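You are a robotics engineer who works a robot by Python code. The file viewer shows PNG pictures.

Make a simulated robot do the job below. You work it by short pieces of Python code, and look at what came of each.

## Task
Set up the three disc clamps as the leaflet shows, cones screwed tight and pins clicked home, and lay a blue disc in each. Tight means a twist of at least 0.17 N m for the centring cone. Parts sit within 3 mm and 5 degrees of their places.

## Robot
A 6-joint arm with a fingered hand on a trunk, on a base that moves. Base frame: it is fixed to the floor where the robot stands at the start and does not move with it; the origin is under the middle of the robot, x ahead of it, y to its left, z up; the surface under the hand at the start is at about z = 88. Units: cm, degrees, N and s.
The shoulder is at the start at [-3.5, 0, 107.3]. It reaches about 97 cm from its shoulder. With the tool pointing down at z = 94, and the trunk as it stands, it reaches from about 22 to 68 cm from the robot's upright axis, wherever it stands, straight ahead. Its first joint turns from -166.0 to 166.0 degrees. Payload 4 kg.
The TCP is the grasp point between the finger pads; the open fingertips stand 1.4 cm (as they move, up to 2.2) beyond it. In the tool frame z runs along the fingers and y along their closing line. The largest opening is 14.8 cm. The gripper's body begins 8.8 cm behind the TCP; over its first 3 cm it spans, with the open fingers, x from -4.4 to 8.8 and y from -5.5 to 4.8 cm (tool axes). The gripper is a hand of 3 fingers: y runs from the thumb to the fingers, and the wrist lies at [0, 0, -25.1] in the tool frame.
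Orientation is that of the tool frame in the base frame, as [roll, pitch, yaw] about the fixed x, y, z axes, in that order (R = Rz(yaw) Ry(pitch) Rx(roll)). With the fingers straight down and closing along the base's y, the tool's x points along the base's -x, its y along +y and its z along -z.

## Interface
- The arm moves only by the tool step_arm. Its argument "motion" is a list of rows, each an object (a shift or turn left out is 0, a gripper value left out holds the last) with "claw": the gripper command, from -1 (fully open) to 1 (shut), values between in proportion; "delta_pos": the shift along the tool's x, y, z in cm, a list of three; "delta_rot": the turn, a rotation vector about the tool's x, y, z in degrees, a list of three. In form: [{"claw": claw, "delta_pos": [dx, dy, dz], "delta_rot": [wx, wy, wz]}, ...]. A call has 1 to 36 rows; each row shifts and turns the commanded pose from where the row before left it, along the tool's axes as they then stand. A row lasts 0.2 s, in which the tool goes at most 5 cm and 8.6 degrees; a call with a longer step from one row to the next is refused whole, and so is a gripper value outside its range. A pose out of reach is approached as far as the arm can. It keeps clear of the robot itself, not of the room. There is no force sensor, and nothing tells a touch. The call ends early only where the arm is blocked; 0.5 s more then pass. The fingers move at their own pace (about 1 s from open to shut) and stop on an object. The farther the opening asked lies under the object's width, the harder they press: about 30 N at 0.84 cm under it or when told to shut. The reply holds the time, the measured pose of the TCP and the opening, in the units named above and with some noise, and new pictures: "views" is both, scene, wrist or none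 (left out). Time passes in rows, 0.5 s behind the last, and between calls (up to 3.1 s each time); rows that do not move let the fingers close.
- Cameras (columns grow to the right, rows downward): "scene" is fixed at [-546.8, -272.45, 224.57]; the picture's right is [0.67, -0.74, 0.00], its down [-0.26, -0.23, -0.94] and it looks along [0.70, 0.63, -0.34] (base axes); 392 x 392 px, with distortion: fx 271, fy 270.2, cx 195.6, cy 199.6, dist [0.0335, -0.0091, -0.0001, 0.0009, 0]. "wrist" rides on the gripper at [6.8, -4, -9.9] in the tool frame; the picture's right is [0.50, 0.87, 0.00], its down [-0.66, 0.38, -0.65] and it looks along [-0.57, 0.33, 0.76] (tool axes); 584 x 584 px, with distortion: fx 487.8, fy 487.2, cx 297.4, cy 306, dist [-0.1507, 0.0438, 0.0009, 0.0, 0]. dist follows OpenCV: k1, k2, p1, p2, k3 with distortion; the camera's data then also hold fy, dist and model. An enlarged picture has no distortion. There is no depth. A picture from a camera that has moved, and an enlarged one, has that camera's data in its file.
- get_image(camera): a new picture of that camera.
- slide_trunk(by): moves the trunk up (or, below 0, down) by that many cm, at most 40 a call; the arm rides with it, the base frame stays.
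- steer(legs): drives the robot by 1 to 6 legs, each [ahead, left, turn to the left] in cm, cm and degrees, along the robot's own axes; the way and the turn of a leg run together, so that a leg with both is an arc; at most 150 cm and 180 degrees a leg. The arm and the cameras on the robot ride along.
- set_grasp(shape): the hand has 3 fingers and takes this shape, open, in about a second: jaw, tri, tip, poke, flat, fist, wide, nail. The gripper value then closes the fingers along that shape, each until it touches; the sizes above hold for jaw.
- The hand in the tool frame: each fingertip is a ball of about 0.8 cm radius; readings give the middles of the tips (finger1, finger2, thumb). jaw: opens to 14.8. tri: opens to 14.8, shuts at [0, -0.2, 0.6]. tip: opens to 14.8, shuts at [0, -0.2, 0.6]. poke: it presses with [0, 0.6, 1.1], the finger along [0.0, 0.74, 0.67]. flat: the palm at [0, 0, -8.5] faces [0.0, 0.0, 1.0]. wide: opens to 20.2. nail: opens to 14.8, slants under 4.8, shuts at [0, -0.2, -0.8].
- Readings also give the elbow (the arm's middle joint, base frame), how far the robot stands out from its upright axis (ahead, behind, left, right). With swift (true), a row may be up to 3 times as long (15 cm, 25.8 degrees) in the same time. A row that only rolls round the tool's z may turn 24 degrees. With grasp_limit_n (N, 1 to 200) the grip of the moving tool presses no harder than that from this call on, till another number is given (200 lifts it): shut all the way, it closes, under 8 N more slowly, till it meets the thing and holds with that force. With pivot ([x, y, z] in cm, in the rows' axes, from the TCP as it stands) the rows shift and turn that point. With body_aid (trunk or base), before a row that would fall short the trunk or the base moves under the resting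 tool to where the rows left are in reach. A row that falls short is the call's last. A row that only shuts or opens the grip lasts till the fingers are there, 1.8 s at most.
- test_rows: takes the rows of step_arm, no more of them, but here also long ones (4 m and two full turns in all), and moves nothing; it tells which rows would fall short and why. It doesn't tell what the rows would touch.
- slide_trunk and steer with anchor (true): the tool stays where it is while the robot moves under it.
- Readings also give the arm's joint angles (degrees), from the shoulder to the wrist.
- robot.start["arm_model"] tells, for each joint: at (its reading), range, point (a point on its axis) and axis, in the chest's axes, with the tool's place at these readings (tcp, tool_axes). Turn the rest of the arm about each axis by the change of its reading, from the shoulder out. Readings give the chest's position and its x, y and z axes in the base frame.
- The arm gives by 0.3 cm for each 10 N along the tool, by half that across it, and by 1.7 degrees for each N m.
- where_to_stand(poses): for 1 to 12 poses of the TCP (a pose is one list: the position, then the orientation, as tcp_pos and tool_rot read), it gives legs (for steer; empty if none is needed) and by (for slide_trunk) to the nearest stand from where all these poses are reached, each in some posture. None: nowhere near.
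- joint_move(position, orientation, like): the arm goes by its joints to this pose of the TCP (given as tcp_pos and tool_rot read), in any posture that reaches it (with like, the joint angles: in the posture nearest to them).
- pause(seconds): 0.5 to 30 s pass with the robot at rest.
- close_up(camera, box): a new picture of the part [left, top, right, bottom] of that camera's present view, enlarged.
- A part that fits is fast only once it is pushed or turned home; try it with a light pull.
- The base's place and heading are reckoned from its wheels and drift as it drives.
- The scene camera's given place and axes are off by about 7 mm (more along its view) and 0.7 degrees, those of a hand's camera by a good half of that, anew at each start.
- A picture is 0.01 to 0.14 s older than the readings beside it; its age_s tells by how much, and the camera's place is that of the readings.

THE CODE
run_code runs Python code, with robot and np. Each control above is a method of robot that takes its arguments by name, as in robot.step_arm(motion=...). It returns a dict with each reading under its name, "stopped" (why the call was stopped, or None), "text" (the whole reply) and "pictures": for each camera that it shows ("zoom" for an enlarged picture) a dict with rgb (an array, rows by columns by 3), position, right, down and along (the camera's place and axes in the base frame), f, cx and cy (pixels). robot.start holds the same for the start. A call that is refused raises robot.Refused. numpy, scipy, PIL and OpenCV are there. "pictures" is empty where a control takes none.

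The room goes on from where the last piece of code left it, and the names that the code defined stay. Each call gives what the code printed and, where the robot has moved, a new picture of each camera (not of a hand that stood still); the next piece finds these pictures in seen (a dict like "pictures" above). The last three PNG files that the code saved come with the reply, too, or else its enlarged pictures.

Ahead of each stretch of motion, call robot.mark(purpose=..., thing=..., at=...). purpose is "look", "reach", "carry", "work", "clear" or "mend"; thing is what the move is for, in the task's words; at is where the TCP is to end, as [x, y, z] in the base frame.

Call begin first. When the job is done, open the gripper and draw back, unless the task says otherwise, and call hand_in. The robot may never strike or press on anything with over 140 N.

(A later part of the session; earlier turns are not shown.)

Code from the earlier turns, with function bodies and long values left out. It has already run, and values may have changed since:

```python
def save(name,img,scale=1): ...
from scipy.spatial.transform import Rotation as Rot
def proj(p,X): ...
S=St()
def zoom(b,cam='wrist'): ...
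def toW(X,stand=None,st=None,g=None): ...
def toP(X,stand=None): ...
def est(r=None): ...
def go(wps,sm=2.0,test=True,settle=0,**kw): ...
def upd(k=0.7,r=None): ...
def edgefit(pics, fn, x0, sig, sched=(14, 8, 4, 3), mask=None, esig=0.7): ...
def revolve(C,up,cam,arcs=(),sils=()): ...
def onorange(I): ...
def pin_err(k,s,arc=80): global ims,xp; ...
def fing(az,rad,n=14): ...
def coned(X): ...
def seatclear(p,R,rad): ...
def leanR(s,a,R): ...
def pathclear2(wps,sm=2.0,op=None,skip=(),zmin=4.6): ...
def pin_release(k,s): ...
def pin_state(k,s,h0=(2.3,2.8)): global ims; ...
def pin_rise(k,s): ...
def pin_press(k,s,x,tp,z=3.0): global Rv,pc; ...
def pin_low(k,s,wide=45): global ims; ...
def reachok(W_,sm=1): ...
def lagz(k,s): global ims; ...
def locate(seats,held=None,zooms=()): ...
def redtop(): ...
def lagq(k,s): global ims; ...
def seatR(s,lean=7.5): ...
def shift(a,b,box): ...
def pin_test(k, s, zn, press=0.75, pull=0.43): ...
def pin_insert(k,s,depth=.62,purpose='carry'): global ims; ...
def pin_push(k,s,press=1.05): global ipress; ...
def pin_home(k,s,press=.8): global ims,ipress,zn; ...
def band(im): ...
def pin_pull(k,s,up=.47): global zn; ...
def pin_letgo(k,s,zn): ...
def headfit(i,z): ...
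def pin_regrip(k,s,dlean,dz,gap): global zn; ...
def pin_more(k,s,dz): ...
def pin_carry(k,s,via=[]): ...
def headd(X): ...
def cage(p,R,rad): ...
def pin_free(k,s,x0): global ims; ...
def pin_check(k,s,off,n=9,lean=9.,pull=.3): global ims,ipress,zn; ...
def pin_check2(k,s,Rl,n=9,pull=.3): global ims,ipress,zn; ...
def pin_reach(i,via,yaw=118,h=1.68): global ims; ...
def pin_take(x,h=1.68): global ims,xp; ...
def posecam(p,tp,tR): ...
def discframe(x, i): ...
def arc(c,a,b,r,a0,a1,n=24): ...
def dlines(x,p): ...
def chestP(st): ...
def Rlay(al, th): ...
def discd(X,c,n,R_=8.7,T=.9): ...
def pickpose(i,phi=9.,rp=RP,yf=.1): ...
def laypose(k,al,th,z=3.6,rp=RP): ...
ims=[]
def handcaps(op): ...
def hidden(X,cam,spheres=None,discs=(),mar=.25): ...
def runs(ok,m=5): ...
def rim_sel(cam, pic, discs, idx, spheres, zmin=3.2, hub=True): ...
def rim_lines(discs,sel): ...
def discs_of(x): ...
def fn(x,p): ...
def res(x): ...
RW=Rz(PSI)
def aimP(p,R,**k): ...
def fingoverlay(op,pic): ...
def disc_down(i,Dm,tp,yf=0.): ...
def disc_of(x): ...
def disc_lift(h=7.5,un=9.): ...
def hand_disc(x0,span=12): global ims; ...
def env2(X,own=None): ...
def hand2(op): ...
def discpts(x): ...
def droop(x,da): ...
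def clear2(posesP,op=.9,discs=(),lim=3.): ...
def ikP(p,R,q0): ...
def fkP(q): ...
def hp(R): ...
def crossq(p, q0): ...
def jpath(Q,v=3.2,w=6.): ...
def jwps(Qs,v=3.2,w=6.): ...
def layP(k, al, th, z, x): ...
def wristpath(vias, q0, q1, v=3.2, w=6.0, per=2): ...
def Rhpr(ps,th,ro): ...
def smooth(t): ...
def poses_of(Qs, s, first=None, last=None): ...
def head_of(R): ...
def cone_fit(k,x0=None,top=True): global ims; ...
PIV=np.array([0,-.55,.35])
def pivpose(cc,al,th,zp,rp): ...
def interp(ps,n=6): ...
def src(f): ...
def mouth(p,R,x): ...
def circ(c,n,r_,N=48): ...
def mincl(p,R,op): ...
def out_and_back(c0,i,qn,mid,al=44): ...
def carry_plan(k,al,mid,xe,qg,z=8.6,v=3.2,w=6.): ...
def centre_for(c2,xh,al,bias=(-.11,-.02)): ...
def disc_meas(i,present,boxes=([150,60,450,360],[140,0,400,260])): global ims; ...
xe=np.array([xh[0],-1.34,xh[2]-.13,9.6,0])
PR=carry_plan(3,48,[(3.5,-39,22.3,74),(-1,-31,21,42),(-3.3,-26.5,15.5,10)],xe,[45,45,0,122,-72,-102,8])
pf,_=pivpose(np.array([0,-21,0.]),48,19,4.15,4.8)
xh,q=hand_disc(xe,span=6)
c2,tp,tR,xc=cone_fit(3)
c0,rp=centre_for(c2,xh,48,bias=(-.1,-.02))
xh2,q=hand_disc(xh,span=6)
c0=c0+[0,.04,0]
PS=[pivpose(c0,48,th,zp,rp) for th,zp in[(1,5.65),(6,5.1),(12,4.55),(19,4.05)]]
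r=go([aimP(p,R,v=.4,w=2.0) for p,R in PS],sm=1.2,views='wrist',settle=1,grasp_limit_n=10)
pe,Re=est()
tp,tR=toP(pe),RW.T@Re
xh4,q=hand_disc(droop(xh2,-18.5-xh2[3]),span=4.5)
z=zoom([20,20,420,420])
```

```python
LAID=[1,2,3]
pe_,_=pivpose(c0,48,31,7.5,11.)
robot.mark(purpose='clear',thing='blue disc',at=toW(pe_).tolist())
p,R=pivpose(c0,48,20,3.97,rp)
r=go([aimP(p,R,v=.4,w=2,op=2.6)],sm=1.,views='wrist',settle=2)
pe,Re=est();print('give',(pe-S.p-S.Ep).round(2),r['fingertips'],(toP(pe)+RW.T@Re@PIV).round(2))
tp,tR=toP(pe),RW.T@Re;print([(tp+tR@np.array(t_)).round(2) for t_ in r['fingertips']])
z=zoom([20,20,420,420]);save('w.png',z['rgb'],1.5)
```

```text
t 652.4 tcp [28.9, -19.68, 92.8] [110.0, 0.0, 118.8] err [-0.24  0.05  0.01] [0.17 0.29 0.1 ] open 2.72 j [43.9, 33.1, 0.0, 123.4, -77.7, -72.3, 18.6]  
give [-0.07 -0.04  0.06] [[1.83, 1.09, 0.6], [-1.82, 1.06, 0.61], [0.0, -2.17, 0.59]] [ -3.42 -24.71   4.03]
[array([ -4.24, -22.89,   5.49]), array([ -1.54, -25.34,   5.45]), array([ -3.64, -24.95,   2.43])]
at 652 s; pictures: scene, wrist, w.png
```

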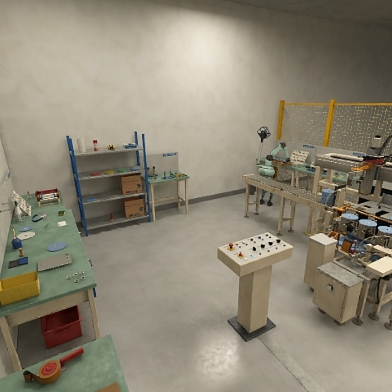

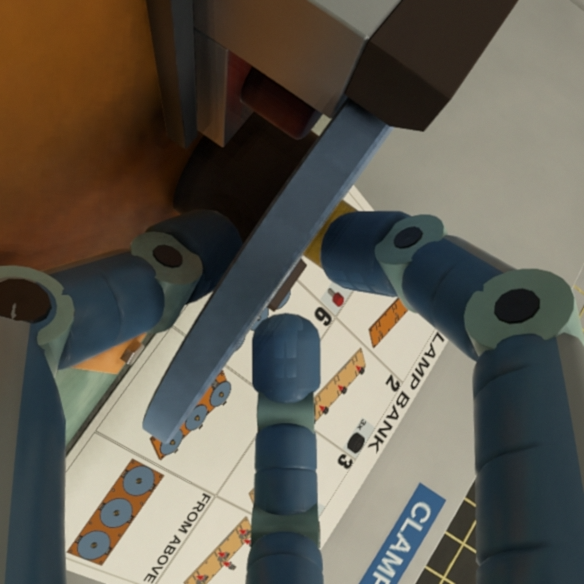

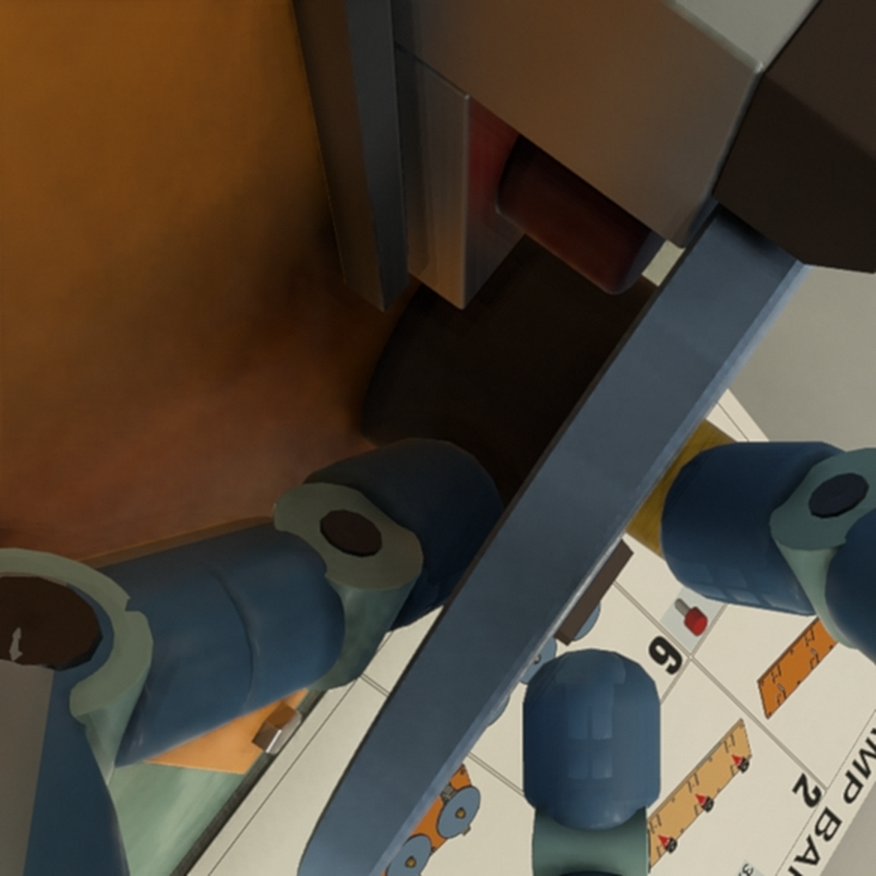

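```python
qn=np.array(S.last['joint angles'])
c0w=c0+[0,0,0.]
seq=[(21,4.03,5.1),(22.5,4.03,6.0),(26,4.06,7.5),(27,4.13,8.5),(28,4.6,10.3),(31,7.5,11.)]
PS=[pivpose(c0w,48,*s_) for s_ in seq]
print([clear2(interp(PS[i:i+2]),2.6,[],1.) for i in range(5)])
qe,_=ikP(*PS[-1],qn);print(qe)
raw0=S.last['pictures']['wrist']
pts=np.array([[8.7*np.cos(t),(2-k)*21+8.7*np.sin(t),4.5] for k in(1,2,3) for t in np.linspace(0,2*np.pi,13)[:-1]]+[[s_*10.5,(2-k)*21,5] for k in(1,2,3) for s_ in(-1,1)])
Pn,Rr=handcaps(13.5)
def view(p,R):
    cam=posecam(raw0,p,R);uv=proj(cam,pts);dz=(pts-cam['position'])@cam['along']
    ins=np.minimum(uv,584-uv).min(1);ins[dz<1]=-500
    H=p+Pn@R.T-cam['position'];D=pts-cam['position'];D/=np.linalg.norm(D,axis=1)[:,None];t=H@D.T;dd=np.sqrt(np.maximum((H**2).sum(1)[:,None]-t**2,0))-Rr[:,None];dd[t<0]=9
    return ins,dd.min(0)
best=[]
for u in(-10,-14,-18):
 for v in(-30,-36,-42):
  for z in(18,24,30):
   for al in(50,60,70,80,90):
    for th in(40,50,60,70):
        p=np.array([u,v,z],float);R=Rlay(al,th);ins,dd=view(p,R);n=((ins>5)&(dd>0)).sum()
        best.append((n,-np.linalg.norm(p-PS[-1][0])-.3*abs(al-48)-.3*abs(th-31),u,v,z,al,th))
best.sort(reverse=True)
for b in best[:12]:
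    p=np.array(b[2:5],float);R=Rlay(b[5],b[6]);q_=qe
    for pp,RR in interp([PS[-1],(p,R)],8): q_,e=ikP(pp,RR,q_)
    print(np.round(b,1),len(pts),q_,round(e,2),np.linalg.norm(p-25.1*R[:,2]-[-55.5,-23,19.5]).round(1))
```

```text
[{'fing:plate': 0.4, 'fing:laid3': 0.2, 'fing:bolts': 0.3}, {'fing:plate': 0.5, 'fing:laid3': 0.2, 'fing:bolts': 0.4}, {'fing:plate': 1.0, 'fing:laid3': 0.2, 'fing:bolts': 0.8}, {'fing:laid3': 0.2, 'fing:bolts': 0.9}, {}]
[ 50.7  21.9   0.  125.7 -92.5 -64.7  30.3]
[ 42.  -21.1 -14.  -30.   18.   70.   40. ] 42 [  55.5   10.1    0.   115.6 -123.7  -79.1   45. ] 0.0 45.4
[ 42.  -22.5 -10.  -30.   18.   80.   40. ] 42 [  51.2   18.1    0.   102.3 -127.7  -84.7   45.9] 0.0 51.6
[ 42.  -23.7 -18.  -30.   18.   70.   40. ] 42 [  59.1    6.4    0.   121.7 -125.2  -80.2   41.4] 0.0 42.4
[ 42.  -24.1 -14.  -30.   18.   80.   40. ] 42 [  53.9   14.     0.   109.4 -128.8  -84.7   42.1] 0.0 48.4
[ 42.  -24.5 -10.  -36.   18.   80.   40. ] 42 [  56.9   23.2    0.    95.1 -130.4  -89.9   44.4] 0.0 54.9
[ 42.  -25.2 -18.  -36.   18.   70.   40. ] 42 [  65.4   12.3    0.   114.5 -128.8  -84.9   39.5] 0.0 46.2
[ 42.  -25.9 -14.  -36.   18.   80.   40. ] 42 [  59.8   19.3    0.   102.2 -131.9  -89.7   40.3] 0.0 51.9
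[ 42.  -26.7 -18.  -30.   18.   80.   40. ] 42 [  57.1   10.1    0.   115.9 -130.3  -85.1   38.4] 0.0 45.3
[ 42.  -27.5 -10.  -36.   18.   90.   40. ] 42 [  55.    27.     0.    88.2 -135.   -96.    41.2] 0.0 57.6
[ 42.  -28.2 -18.  -36.   18.   80.   40. ] 42 [  63.2   15.8    0.   108.6 -133.7  -89.8   36.3] 0.0 49.0
[ 42.  -28.3 -18.  -30.   24.   70.   40. ] 42 [  60.5    1.4    0.   116.8 -126.8  -86.9   48.8] 0.0 44.8
[ 42.  -28.5 -10.  -30.   18.   90.   50. ] 42 [  46.7   17.6    0.    96.4 -138.6  -84.5   47.4] 0.0 54.0
at 652 s; pictures: none, as the robot has not moved
```

```python
pE,RE=np.array([-16,-31,20.]),Rlay(70,42)
pm,Rm_=interp([PS[-1],(pE,RE)],4)[1]
print(clear2(interp([PS[-1],(pm,Rm_)]),4.,[],3.),clear2(interp([(pm,Rm_),(pE,RE)])[2:],14.,[],4.))
robot.mark(purpose='clear',thing='blue disc',at=toW(pE).tolist())
W_=[aimP(p,R,v=v_,w=w_) for (p,R),v_,w_ in zip(PS,(.5,.9,1.,1.2,1.6,2.2),(2,3,3.5,4,4,4))]+[aimP(pm,Rm_,v=3,w=5),aimP(pE,RE,v=3,w=5,op=14.8)]
r=go(W_,sm=1.1,views='both',settle=1)
save('w.png',zoom([0,0,584,584])['rgb'],1.6)
```

```text
{'fing:laid3': 2.9} {}
t 655.9 tcp [15.07, -21.6, 108.25] [132.1, 0.1, 140.7] err [-0.18 -0.07  0.06] [0.03 0.28 0.  ] open 14.38 j [58.2, 6.4, 0.0, 115.6, -127.0, -81.6, 47.1]
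at 656 s; pictures: scene, wrist, w.png
```

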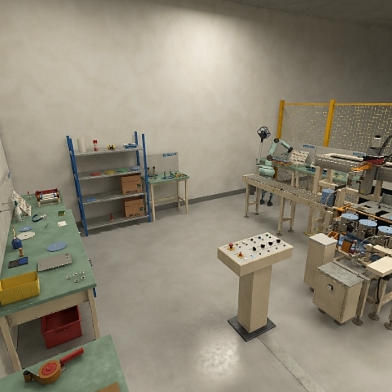

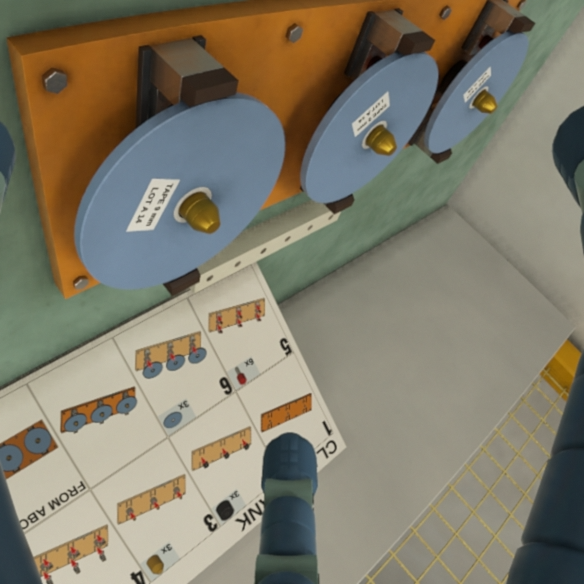

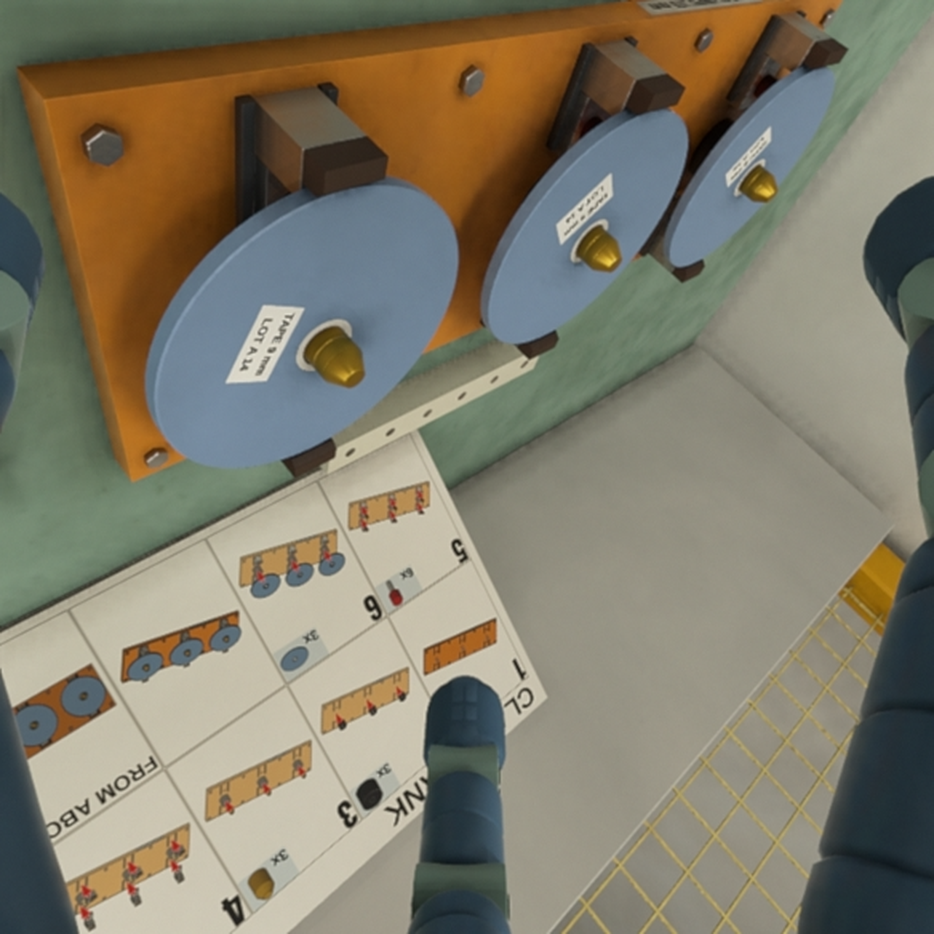

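```python
pe,Re=est();tp,tR=toP(pe),RW.T@Re;raw=posecam(S.last['pictures']['wrist'],tp,tR);Pn,Rr=handcaps(14.4);sph=(tp+Pn@tR.T,Rr)
out=[]
for k,box in((3,[55,70,305,320]),(2,[275,30,465,220]),(1,[400,10,560,170])):
    z=posecam(zoom(box),tp,tR);c_=np.array([0,(2-k)*21.,4.05]);D0=[(c_,np.array([0,0,1.]),8.64,.9)]
    SEL=rim_sel(z['position'],z,D0,[0],sph,zmin=-99);cam=z['position']
    def fn(x,p):
        n=Rot.from_rotvec(np.radians([x[6],x[7],0])).as_matrix()@[0,0,1.]
        L=rim_lines([(c_+x[:3]+x[3:6],n,8.64,.9)],SEL)
        L+=revolve(c_-[0,0,4.05]+x[:3],np.array([0,0,1.]),cam,arcs=[(.6,7.02,-180,180,14)],sils=[(1.2,4.6,1.2,6.,.1,.95,8),(1.2,6.,.6,7.02,.1,.9,6)]);return L
    C=[edgefit([z],fn,np.r_[dd,0,0,0,0,0],[.6,.6,.4,.15,.15,.3,2,2],sched=s_) for dd,s_ in(([0,0,0],(25,14,8,5,3)),([0,-.2,0],(12,8,5,3)),([0,-.2,-.1],(18,10,6,4,3)))]
    x,q,o=max(C,key=lambda t:t[1]);out.append(o[0]);print(k,'cone offset',x[:3].round(2),'disc vs its place on the cone',x[3:6].round(2),'tilt',x[6:].round(1),round(q,2))
save('fit.png',np.hstack(out),1)
a=zoom([0,290,290,580])['rgb'];save('leaf.png',np.rot90(a,1).copy(),1.6)
save('scene.png',robot.close_up(camera='scene',box=[245,120,335,210])['pictures']['zoom']['rgb'],2)
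```

```text
3 cone offset [-0.3  -0.44  0.08] disc vs its place on the cone [-0.04 -0.07  0.04] tilt [ 0.  -0.1] 0.83
2 cone offset [-0.26 -0.66  0.07] disc vs its place on the cone [-0.05 -0.04  0.06] tilt [ 0.1 -0.1] 0.81
1 cone offset [-0.22 -0.85  0.06] disc vs its place on the cone [-0.04 -0.06  0.04] tilt [ 0.1 -0.1] 0.79
at 656 s; pictures: fit.png, leaf.png, scene.png
```

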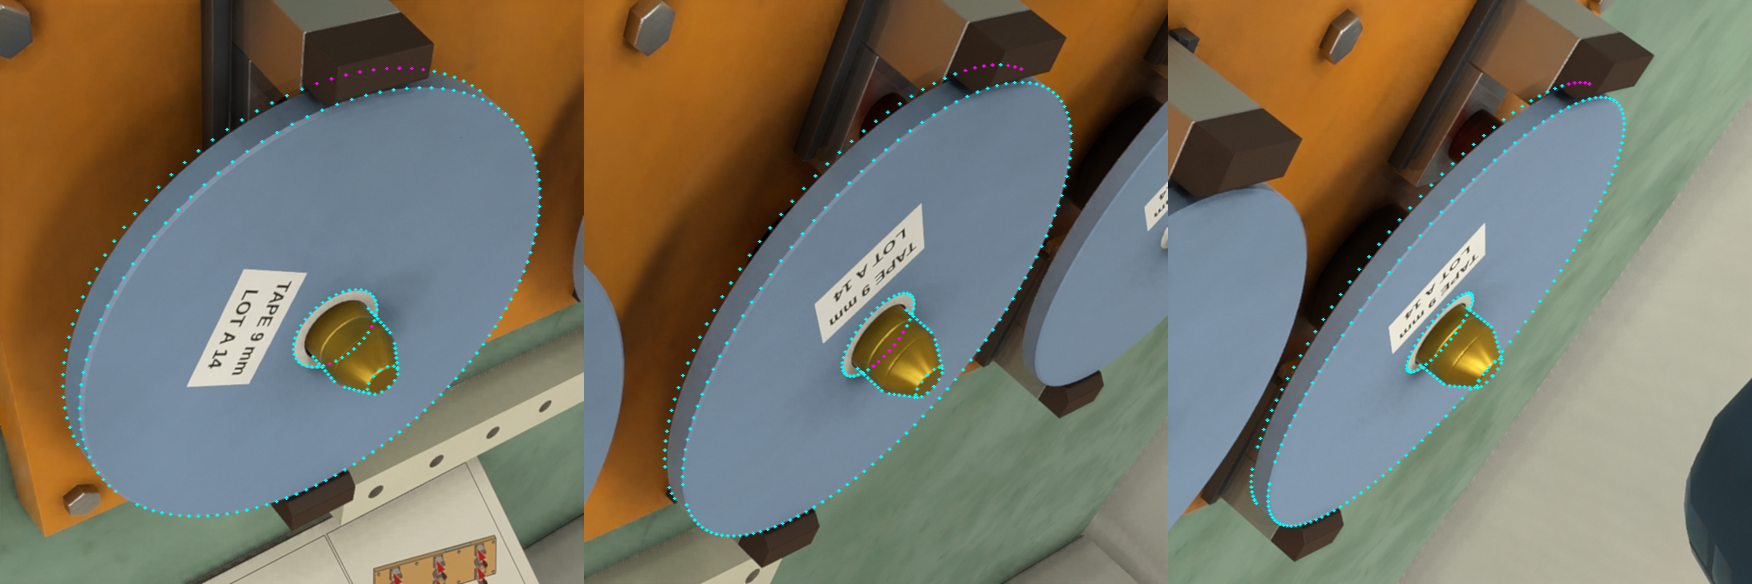

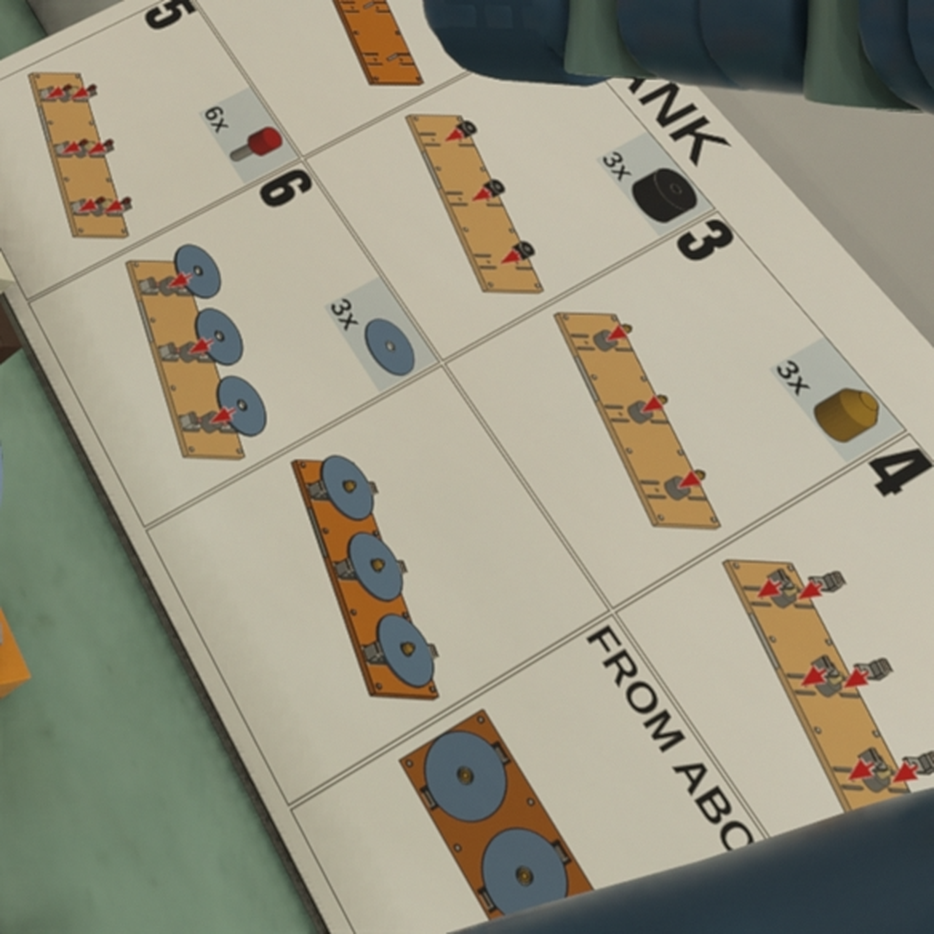

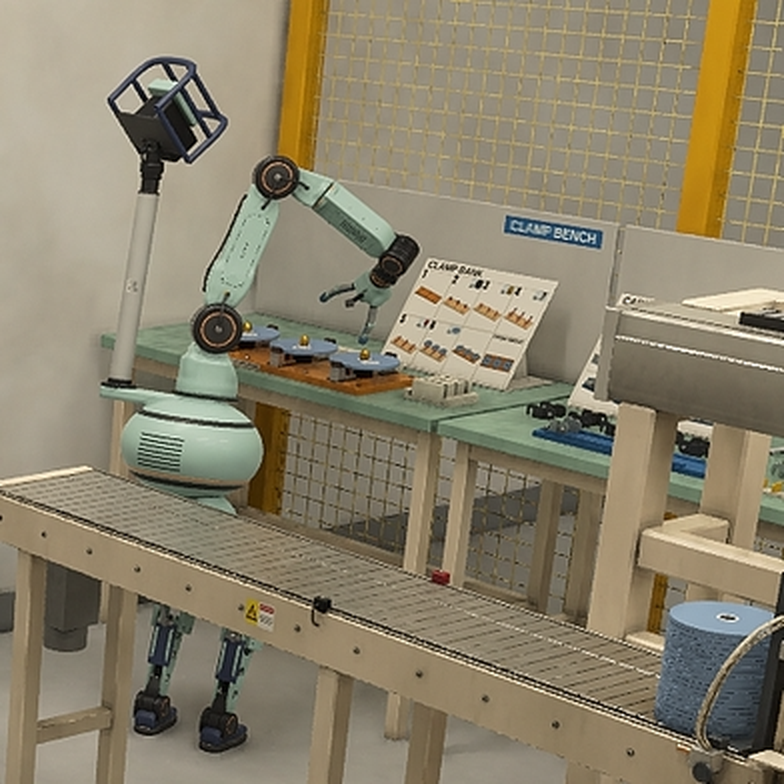

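Request:
hand_in()

```text
Handed in.
```

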